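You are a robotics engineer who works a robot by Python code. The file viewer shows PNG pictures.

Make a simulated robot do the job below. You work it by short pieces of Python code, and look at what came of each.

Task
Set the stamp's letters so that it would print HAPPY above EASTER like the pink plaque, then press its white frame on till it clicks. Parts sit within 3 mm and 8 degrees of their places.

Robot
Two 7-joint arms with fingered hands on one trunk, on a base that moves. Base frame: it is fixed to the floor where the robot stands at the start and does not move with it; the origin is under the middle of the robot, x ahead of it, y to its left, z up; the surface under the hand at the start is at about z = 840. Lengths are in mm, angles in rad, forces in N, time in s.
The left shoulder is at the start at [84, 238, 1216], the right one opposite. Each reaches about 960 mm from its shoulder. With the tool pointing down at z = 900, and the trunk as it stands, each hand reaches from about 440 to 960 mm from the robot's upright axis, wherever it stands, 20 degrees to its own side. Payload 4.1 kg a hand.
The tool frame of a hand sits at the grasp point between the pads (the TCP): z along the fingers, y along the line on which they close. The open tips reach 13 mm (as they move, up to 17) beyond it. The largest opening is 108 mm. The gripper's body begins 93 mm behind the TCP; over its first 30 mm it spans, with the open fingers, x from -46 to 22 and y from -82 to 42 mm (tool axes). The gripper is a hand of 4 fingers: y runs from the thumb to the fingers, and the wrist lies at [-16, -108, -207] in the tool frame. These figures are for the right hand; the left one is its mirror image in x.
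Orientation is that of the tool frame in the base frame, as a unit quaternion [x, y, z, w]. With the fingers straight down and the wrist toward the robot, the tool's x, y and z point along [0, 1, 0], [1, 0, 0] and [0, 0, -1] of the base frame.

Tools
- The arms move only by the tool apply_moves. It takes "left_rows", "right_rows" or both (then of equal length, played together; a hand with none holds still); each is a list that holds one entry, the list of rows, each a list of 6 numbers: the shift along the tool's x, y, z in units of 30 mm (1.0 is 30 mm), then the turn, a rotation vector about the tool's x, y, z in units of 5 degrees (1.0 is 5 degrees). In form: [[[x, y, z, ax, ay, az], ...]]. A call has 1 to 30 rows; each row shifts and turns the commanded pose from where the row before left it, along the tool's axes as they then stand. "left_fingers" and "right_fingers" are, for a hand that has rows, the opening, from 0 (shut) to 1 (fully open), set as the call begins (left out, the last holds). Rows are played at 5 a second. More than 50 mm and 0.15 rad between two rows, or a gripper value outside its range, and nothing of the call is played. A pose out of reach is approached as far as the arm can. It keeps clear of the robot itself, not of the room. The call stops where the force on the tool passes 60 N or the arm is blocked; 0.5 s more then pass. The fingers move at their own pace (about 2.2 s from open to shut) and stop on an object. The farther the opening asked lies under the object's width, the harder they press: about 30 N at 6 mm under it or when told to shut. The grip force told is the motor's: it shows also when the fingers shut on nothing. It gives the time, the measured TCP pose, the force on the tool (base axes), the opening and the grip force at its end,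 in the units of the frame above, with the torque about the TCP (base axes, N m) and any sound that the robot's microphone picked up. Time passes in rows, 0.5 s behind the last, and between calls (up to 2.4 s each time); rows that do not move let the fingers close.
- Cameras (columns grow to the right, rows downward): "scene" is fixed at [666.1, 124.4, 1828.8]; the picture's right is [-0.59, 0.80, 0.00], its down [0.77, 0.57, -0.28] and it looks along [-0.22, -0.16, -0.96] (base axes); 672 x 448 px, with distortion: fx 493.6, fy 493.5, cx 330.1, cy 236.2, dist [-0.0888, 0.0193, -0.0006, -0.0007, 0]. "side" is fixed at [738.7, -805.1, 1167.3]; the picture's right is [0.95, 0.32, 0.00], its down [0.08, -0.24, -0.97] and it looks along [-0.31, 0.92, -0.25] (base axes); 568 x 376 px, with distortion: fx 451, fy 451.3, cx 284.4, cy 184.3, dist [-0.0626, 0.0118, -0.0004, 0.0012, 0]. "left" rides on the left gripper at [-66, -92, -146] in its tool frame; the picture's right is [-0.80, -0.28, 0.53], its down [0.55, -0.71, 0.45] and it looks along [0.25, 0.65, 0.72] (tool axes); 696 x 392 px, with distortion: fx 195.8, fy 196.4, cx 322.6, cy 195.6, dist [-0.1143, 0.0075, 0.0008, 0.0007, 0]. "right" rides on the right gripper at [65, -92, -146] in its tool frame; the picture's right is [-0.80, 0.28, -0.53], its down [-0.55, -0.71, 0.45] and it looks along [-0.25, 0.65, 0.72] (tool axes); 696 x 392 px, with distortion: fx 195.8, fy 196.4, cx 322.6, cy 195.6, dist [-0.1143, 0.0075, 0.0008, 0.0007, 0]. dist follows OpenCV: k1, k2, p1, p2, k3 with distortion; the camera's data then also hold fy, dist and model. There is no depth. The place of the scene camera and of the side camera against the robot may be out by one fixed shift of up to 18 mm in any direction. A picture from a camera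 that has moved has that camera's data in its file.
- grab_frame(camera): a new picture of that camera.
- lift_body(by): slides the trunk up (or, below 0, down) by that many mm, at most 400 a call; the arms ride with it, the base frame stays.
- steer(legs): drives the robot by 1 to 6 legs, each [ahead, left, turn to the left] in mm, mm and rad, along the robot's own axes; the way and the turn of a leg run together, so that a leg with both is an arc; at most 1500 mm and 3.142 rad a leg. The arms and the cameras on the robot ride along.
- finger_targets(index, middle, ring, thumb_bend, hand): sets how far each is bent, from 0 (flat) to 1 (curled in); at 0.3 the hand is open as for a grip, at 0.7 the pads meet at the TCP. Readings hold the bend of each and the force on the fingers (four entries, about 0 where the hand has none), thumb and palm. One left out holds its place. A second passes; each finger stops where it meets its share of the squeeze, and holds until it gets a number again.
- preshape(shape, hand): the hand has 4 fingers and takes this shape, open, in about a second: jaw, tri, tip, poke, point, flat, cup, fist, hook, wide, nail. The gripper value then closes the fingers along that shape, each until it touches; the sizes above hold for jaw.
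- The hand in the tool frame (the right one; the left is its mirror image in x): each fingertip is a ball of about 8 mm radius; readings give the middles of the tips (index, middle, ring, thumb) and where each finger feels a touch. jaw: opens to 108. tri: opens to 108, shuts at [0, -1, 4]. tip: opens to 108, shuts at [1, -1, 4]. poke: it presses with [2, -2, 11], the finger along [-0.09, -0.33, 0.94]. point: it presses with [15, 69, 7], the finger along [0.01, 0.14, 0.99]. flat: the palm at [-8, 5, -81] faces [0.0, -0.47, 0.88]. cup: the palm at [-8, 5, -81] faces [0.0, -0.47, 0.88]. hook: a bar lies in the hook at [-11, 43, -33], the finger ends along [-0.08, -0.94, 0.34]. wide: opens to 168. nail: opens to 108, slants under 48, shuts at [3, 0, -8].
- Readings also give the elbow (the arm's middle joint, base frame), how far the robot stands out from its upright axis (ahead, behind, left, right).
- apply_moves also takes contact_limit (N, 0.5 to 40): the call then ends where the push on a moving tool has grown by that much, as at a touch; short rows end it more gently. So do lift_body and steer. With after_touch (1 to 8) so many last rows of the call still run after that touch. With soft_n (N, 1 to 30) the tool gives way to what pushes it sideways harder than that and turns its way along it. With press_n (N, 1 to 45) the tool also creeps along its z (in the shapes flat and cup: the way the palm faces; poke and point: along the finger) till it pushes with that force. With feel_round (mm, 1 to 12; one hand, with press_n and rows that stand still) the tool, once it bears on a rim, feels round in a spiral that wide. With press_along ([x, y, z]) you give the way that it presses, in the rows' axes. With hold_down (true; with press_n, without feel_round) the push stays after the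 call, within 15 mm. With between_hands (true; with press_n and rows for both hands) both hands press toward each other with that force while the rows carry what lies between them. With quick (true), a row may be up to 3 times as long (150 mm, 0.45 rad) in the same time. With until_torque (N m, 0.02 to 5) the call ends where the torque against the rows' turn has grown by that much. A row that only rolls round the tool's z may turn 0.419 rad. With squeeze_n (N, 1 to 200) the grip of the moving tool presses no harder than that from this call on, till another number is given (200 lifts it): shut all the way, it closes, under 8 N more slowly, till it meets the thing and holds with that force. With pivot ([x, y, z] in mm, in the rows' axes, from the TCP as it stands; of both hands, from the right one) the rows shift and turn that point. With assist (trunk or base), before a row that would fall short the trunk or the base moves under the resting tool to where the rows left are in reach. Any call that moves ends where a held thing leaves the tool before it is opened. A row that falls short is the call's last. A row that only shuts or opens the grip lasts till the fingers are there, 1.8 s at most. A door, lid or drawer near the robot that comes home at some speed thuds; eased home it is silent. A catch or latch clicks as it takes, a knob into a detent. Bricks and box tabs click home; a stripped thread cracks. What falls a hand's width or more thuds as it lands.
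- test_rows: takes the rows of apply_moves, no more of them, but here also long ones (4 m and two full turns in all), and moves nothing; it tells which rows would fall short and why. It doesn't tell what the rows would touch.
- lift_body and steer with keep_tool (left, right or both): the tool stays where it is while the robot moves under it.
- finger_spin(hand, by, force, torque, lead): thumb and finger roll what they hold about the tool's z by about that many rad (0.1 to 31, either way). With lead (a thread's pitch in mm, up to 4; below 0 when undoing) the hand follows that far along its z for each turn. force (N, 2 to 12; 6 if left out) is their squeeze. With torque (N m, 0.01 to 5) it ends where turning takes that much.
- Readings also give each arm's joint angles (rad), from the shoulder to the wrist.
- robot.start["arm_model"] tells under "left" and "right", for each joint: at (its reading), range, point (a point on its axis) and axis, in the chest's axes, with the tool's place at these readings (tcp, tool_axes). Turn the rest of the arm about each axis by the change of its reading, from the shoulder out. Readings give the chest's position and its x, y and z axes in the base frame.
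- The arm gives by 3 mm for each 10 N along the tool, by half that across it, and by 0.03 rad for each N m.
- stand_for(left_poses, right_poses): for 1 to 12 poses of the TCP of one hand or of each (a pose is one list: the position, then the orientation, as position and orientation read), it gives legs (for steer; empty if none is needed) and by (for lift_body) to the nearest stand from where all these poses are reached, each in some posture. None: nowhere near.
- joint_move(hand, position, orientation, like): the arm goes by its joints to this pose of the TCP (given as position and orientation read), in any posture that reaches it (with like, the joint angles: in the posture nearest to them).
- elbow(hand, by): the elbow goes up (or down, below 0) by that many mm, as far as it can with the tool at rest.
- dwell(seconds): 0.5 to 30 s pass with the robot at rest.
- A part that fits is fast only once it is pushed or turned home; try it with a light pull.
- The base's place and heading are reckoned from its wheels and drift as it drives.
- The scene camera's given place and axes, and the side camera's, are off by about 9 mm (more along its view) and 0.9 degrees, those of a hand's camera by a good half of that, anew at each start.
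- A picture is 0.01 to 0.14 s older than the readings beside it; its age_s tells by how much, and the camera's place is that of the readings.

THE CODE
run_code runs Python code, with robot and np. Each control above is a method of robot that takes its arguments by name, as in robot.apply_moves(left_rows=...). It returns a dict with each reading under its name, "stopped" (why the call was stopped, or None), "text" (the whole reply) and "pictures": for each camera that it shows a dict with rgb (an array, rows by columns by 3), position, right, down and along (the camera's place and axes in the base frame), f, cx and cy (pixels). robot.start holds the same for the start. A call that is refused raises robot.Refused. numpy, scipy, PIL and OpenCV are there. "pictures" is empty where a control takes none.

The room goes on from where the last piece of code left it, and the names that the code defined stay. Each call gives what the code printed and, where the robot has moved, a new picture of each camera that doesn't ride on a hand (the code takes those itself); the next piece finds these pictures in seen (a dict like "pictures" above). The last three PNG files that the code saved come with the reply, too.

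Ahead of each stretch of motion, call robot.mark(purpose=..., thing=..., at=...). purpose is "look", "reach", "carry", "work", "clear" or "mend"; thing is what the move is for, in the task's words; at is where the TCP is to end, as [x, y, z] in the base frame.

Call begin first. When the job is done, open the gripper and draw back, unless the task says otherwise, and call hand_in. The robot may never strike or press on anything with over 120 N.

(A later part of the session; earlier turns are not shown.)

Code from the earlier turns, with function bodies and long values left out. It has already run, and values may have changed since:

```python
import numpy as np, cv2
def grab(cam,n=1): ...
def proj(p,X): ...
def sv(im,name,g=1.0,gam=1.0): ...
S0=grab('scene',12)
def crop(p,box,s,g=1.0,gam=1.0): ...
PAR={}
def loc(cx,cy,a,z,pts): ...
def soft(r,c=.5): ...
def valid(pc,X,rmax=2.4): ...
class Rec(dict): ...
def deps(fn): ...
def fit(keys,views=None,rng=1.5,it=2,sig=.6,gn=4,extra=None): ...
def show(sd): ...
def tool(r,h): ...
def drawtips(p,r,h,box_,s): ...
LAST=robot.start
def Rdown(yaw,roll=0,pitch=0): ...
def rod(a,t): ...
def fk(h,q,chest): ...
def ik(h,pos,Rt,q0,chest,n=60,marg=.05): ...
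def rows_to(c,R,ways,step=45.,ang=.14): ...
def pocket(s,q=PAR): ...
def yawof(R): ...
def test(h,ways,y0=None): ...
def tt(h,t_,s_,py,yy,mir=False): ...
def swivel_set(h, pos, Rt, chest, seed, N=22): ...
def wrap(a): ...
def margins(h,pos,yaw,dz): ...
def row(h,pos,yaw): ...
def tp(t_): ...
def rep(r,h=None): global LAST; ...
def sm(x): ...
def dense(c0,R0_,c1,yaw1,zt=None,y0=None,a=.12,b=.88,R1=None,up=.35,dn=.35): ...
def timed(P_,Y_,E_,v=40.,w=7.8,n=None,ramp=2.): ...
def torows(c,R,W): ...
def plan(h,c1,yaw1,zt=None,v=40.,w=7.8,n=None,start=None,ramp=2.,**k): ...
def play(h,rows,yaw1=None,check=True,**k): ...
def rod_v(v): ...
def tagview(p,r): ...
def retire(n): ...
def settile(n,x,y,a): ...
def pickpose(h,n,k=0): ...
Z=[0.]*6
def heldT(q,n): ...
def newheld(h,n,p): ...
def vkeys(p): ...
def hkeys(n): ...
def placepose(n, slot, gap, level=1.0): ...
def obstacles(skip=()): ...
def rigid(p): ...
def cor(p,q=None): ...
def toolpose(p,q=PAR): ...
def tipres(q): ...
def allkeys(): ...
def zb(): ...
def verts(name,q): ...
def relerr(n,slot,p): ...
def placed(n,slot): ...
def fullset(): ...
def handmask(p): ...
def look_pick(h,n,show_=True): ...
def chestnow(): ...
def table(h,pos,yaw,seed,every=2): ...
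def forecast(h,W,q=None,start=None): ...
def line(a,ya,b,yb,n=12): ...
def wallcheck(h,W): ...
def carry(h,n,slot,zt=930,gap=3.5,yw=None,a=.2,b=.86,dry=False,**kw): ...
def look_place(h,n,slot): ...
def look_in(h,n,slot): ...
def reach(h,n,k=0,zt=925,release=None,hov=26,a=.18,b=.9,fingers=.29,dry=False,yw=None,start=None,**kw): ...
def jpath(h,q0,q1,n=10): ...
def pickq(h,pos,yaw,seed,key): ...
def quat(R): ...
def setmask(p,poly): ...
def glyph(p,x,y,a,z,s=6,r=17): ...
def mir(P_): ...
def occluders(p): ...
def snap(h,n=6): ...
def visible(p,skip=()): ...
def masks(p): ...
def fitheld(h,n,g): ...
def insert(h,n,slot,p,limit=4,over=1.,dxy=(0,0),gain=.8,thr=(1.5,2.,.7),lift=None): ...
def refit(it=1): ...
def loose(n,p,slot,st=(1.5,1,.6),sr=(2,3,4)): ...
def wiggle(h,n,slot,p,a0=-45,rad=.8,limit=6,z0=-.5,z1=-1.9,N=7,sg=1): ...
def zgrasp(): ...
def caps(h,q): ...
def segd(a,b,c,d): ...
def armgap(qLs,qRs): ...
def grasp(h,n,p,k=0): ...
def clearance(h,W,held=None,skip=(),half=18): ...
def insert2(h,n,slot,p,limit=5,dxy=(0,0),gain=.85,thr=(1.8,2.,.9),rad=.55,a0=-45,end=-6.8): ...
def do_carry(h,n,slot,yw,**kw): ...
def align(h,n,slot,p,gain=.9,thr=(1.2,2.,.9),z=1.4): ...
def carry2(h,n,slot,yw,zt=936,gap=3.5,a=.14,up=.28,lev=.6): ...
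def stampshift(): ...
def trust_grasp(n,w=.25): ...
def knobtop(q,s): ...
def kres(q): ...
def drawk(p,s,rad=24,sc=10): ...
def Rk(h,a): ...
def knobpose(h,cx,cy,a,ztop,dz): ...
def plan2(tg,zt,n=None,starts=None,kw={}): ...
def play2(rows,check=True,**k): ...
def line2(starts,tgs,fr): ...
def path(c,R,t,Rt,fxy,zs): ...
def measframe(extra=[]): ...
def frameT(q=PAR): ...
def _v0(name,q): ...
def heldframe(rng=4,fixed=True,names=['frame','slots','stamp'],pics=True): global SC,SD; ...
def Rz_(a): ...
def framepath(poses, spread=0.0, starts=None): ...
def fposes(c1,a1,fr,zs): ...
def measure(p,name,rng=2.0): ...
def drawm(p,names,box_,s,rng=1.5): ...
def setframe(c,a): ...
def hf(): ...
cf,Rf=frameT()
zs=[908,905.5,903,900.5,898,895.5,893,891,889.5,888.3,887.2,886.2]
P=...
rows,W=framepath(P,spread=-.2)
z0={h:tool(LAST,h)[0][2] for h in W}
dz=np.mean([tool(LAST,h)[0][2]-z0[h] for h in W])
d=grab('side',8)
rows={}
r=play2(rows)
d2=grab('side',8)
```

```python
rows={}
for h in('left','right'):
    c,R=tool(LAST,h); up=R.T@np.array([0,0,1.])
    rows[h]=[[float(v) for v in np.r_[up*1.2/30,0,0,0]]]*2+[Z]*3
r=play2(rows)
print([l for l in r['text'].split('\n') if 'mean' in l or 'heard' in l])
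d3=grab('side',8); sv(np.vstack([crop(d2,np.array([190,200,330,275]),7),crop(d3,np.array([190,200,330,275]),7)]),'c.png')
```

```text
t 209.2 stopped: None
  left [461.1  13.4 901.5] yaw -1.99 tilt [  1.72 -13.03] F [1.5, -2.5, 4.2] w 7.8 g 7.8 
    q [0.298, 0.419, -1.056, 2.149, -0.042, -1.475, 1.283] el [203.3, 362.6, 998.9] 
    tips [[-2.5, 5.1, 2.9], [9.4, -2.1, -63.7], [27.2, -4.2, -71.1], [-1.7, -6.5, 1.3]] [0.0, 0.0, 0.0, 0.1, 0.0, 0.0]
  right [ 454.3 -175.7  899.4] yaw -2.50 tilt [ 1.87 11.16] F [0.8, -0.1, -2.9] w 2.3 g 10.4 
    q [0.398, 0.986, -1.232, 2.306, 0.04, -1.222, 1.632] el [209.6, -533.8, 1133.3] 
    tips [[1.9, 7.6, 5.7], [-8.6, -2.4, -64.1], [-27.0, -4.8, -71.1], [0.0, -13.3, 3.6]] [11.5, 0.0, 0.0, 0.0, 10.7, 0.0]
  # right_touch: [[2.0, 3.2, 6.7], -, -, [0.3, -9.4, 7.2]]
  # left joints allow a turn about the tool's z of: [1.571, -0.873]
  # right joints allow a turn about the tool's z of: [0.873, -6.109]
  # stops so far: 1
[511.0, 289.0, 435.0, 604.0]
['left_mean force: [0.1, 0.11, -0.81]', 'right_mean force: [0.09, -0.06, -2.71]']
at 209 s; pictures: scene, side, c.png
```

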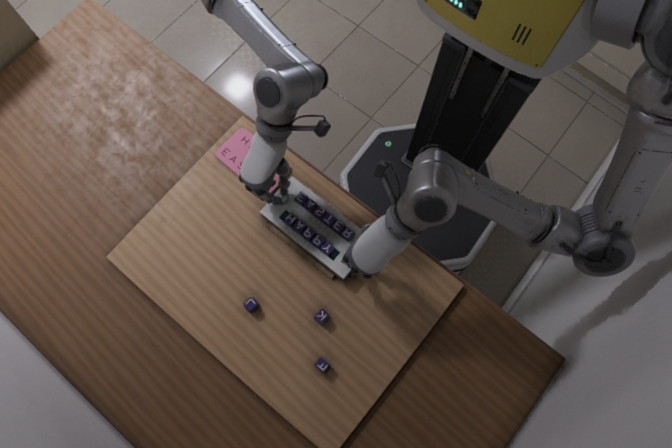

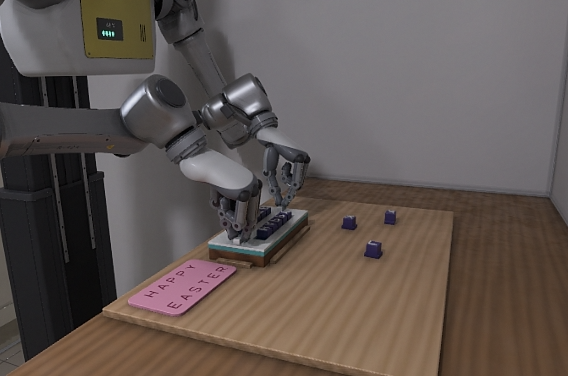

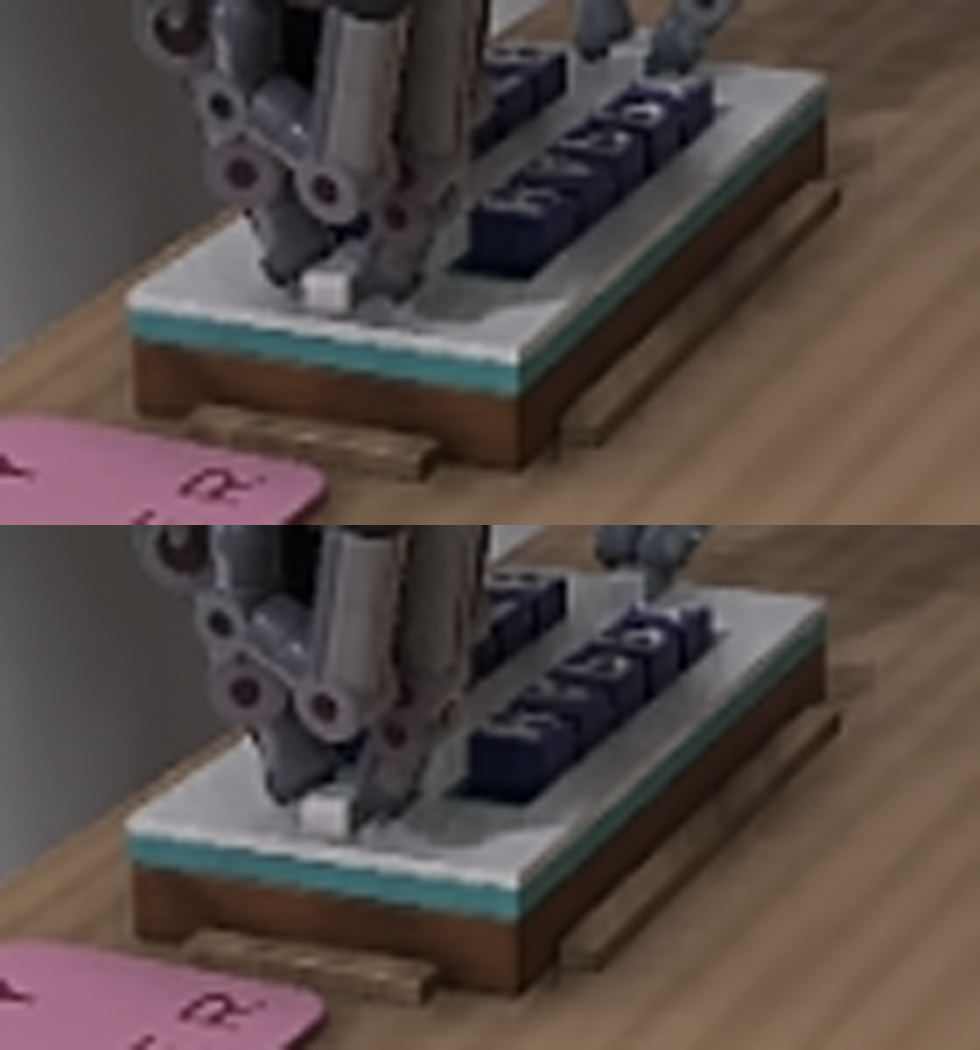

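```python
cur={h:tool(LAST,h) for h in('left','right')}
def retreat(h,dv,fz,fxy):
    c,R=cur[h]; return [(c+np.r_[np.array(dv[:2])*b,dv[2]*a],R) for a,b in zip(fz,fxy)]
W={'left':retreat('left',[70,25,100],[.03,.08,.17,.32,.52,.72,.88,.97,1],[0,0,0,.04,.18,.42,.7,.92,1]),
   'right':retreat('right',[40,-90,100],[0,0,.05,.2,.42,.65,.85,.96,1],[0,0,0,.03,.16,.4,.7,.92,1])}
rows={h:torows(*cur[h],W[h]) for h in W}
for h in W: wallcheck(h,W[h])
print(robot.test_rows(left_rows=[rows['left']],right_rows=[rows['right']])['text'])
```

```text
forecast elbow end [ 287.  361. 1034.] max y 361 min y 356 min z 995 wall gap 53 margin 0.25
  forecast elbow end [ 202. -596. 1256.] max y -536 min y -596 min z 1130 wall gap 953 margin 0.07
every row is in reach
left fingertips at the last pose, as now bent (base frame): [[536.0, 35.0, 996.0], [532.0, 60.0, 1059.0], [531.0, 79.0, 1062.0], [525.0, 35.0, 998.0]]
right fingertips at the last pose, as now bent (base frame): [[502.0, -261.0, 995.0], [493.0, -285.0, 1061.0], [489.0, -304.0, 1064.0], [481.0, -263.0, 997.0]]
at 209 s; pictures: scene, side
```

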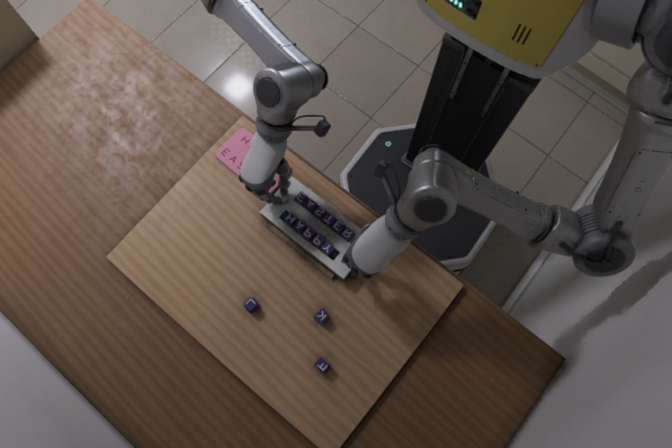

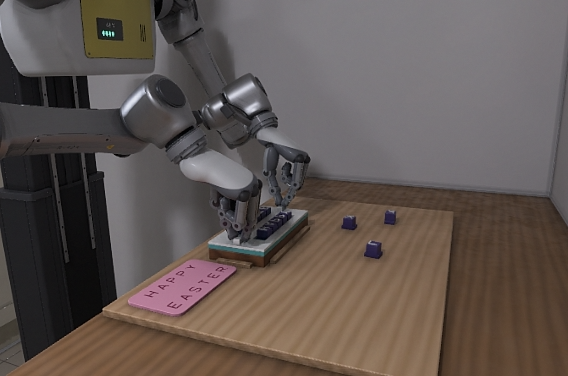

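```python
W={'left':retreat('left',[80,15,100],[.03,.08,.17,.32,.52,.72,.88,.97,1],[0,0,0,.06,.22,.46,.72,.92,1]),
   'right':retreat('right',[65,-90,100],[0,0,.04,.17,.38,.62,.84,.96,1],[0,0,0,.04,.2,.45,.72,.92,1])}
rows={h:torows(*cur[h],W[h]) for h in W}
for h in W: wallcheck(h,W[h])
robot.mark(purpose='clear',thing='white frame',at=[float(v) for v in W['left'][-1][0]])
r=play2(rows,left_fingers=.6,right_fingers=.6)
VL=snap('left'); VR=snap('right'); s=grab('scene',8); d4=grab('side',8)
sv(np.vstack([crop(VL,np.array([290,170,520,370]),4,1.2,.8),crop(VR,np.array([60,150,290,330]),4,1.2,.8)]),'a.png')
sv(crop(s,np.array([200,110,400,390]),4,1.4,.8),'b.png')
sv(np.vstack([crop(d3,np.array([190,200,330,275]),7),crop(d4,np.array([190,200,330,275]),7)]),'c.png')
```

```text
forecast elbow end [ 295.  351. 1036.] max y 361 min y 351 min z 995 wall gap 56 margin 0.28
  forecast elbow end [ 217. -590. 1253.] max y -536 min y -590 min z 1130 wall gap 953 margin 0.11
t 211.5 stopped: None
  left [540.7  26.  999.9] yaw -1.93 tilt [  1.89 -13.02] F [0.2, -0.2, 0.2] w 65.9 g 0.0 
    q [0.518, 0.414, -0.853, 2.171, 0.236, -1.639, 1.208] el [290.2, 353.5, 1042.5] 
    tips [[-0.5, 40.1, 3.9], [9.1, -3.4, -51.0], [26.6, -7.5, -60.2], [4.0, -41.7, 2.9]] [0.0, 0.0, 0.2, 0.1, 0.0, 0.0]
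  right [ 518.  -264.7 1000.7] yaw -2.51 tilt [ 1.79 11.08] F [0.2, -0.5, 0.0] w 68.3 g 0.1 
    q [0.548, 1.302, -1.058, 2.361, 0.442, -1.049, 1.527] el [213.3, -589.2, 1254.3] 
    tips [[-0.4, 40.0, 4.7], [-8.9, -4.4, -50.8], [-26.6, -8.1, -59.7], [-4.1, -41.1, 3.4]] [0.1, 0.0, 0.0, 0.1, 0.0, 0.0]
  # left joints allow a turn about the tool's z of: [4.538, -0.524]
  # right joints allow a turn about the tool's z of: [1.571, -0.873]
  # stops so far: 1
[602.0, 289.0, 427.0, 657.0]
at 212 s; pictures: scene, side, a.png, b.png, c.png
```

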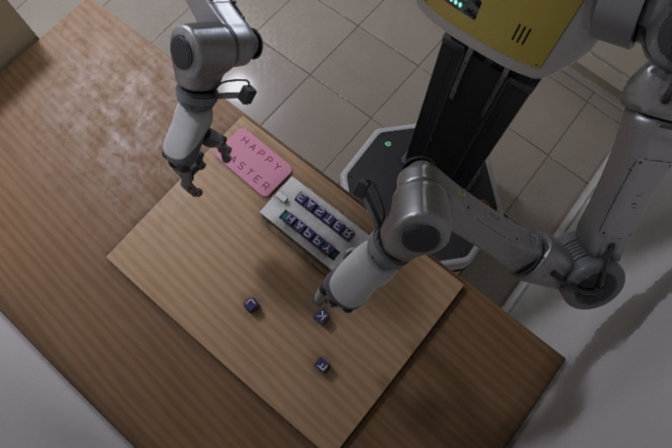

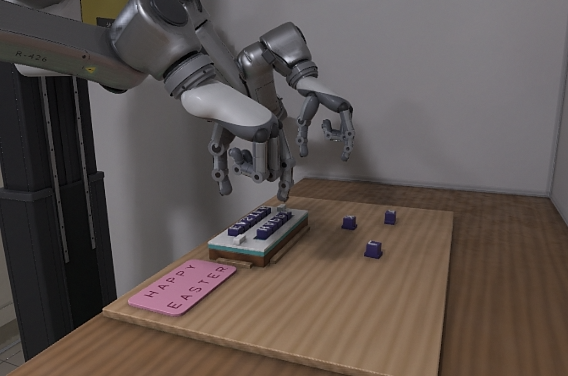

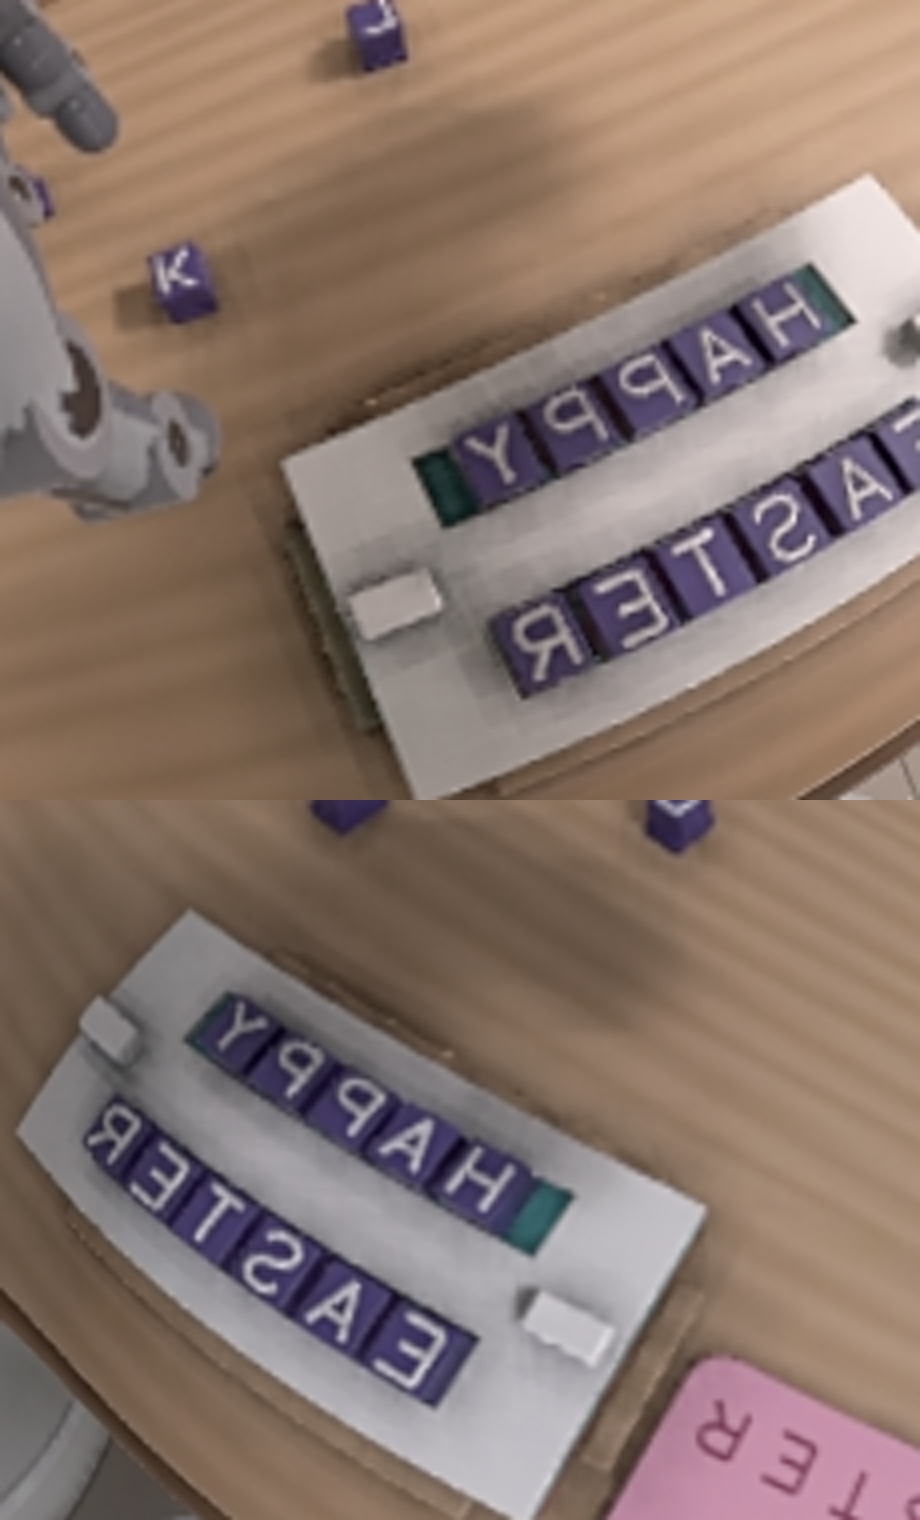

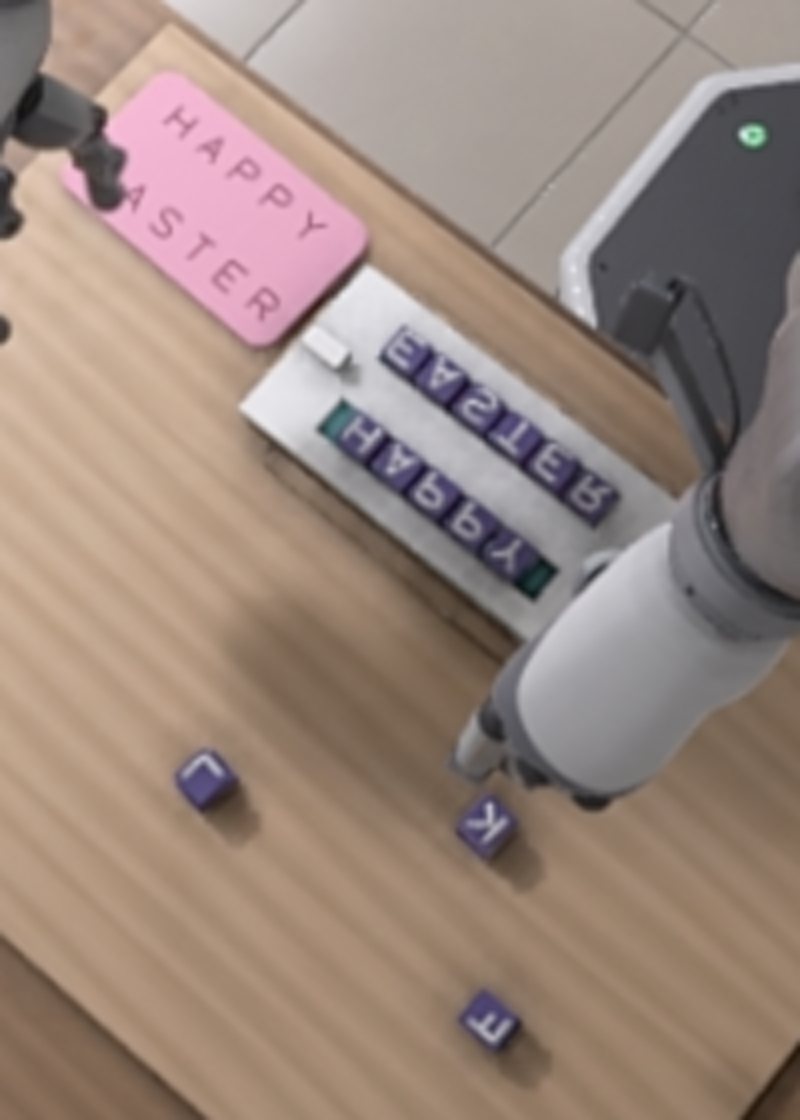

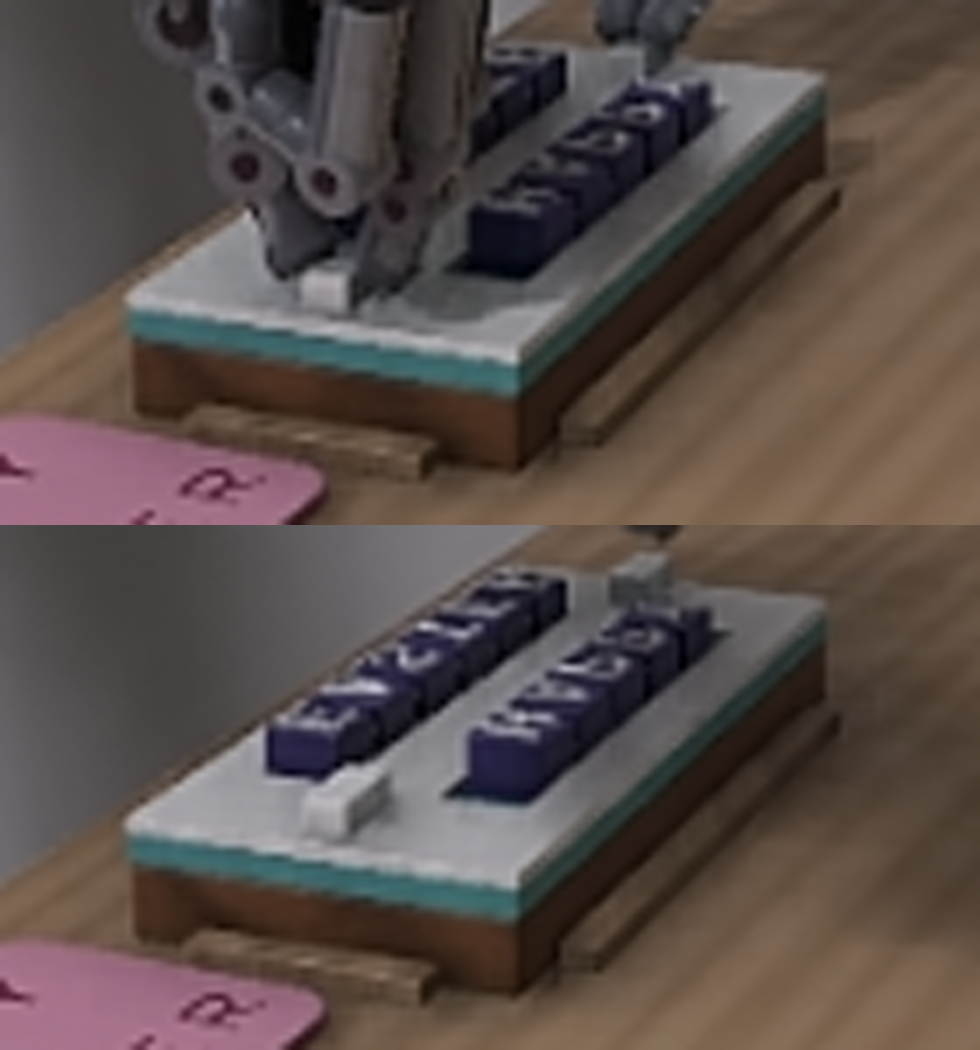

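```python
pc=cor(s)
# top view of the letter faces, flipped as the print would be
X,Y=np.meshgrid(np.linspace(-55,55,440),np.linspace(-115,115,920),indexing='ij')
Pw=loc(PAR['sx'],PAR['sy'],PAR['sa'],PAR['sz']+15.5,np.stack([-X,Y],-1).reshape(-1,2))
out=[]
for p in (s,VR):
    uv=proj(cor(p),Pw).reshape(440,920,2).astype(np.float32)
    out.append(cv2.remap(np.asarray(p['rgb']).astype(np.float32),uv[...,0],uv[...,1],cv2.INTER_CUBIC).clip(0,255))
sv(np.vstack(out),'a.png',1.3,.8)
sv(np.hstack([crop(S0,np.array([200,110,400,390]),3,1.4,.8),crop(s,np.array([200,110,400,390]),3,1.4,.8)]),'b.png')
```

```text
at 212 s; pictures: a.png, b.png
```

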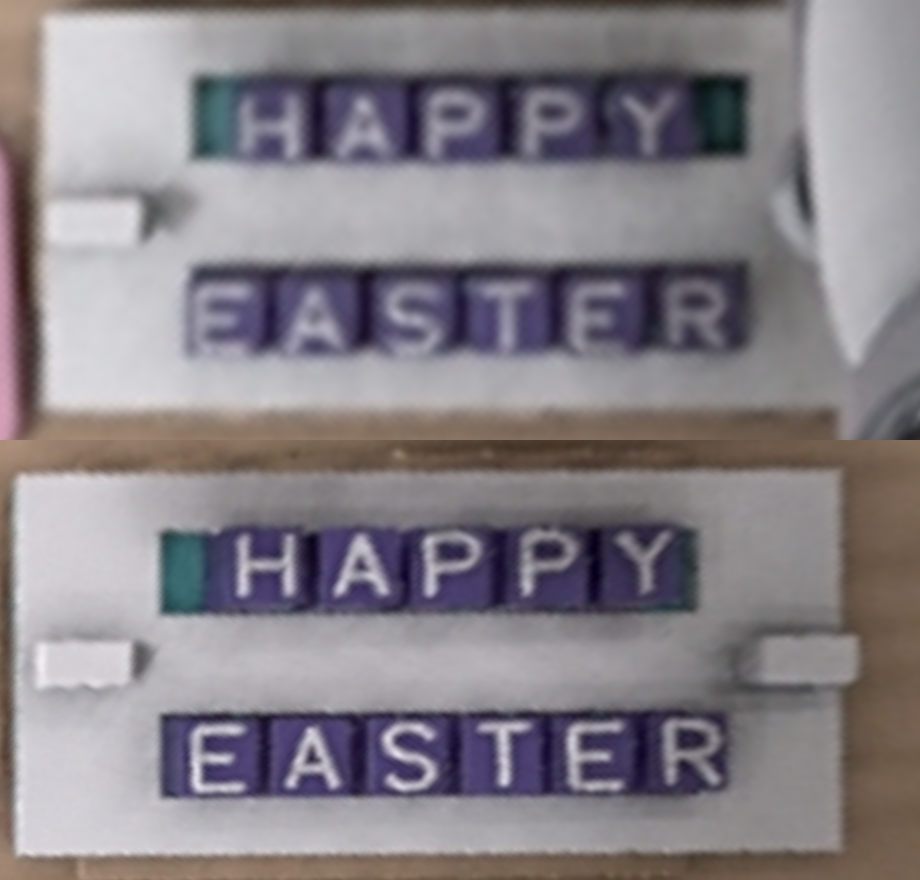

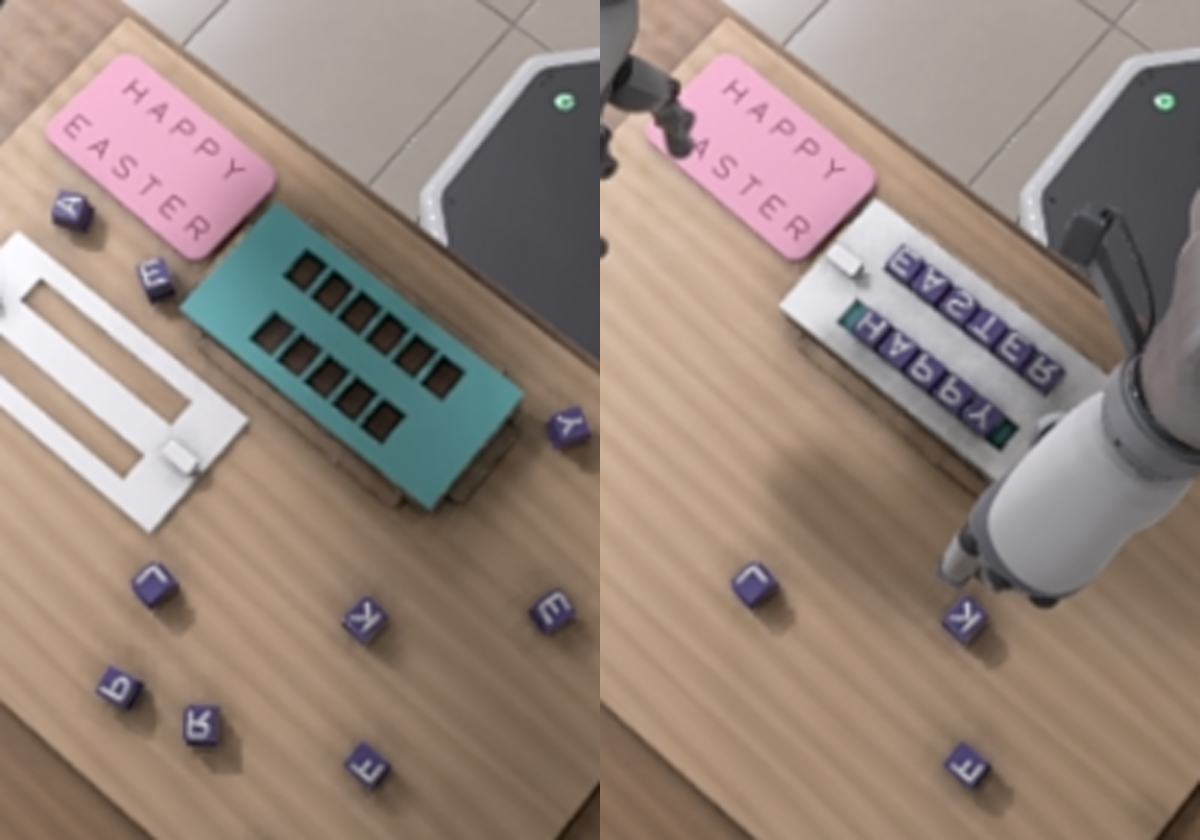

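Request:
hand_in()

```text
Handed in.
```

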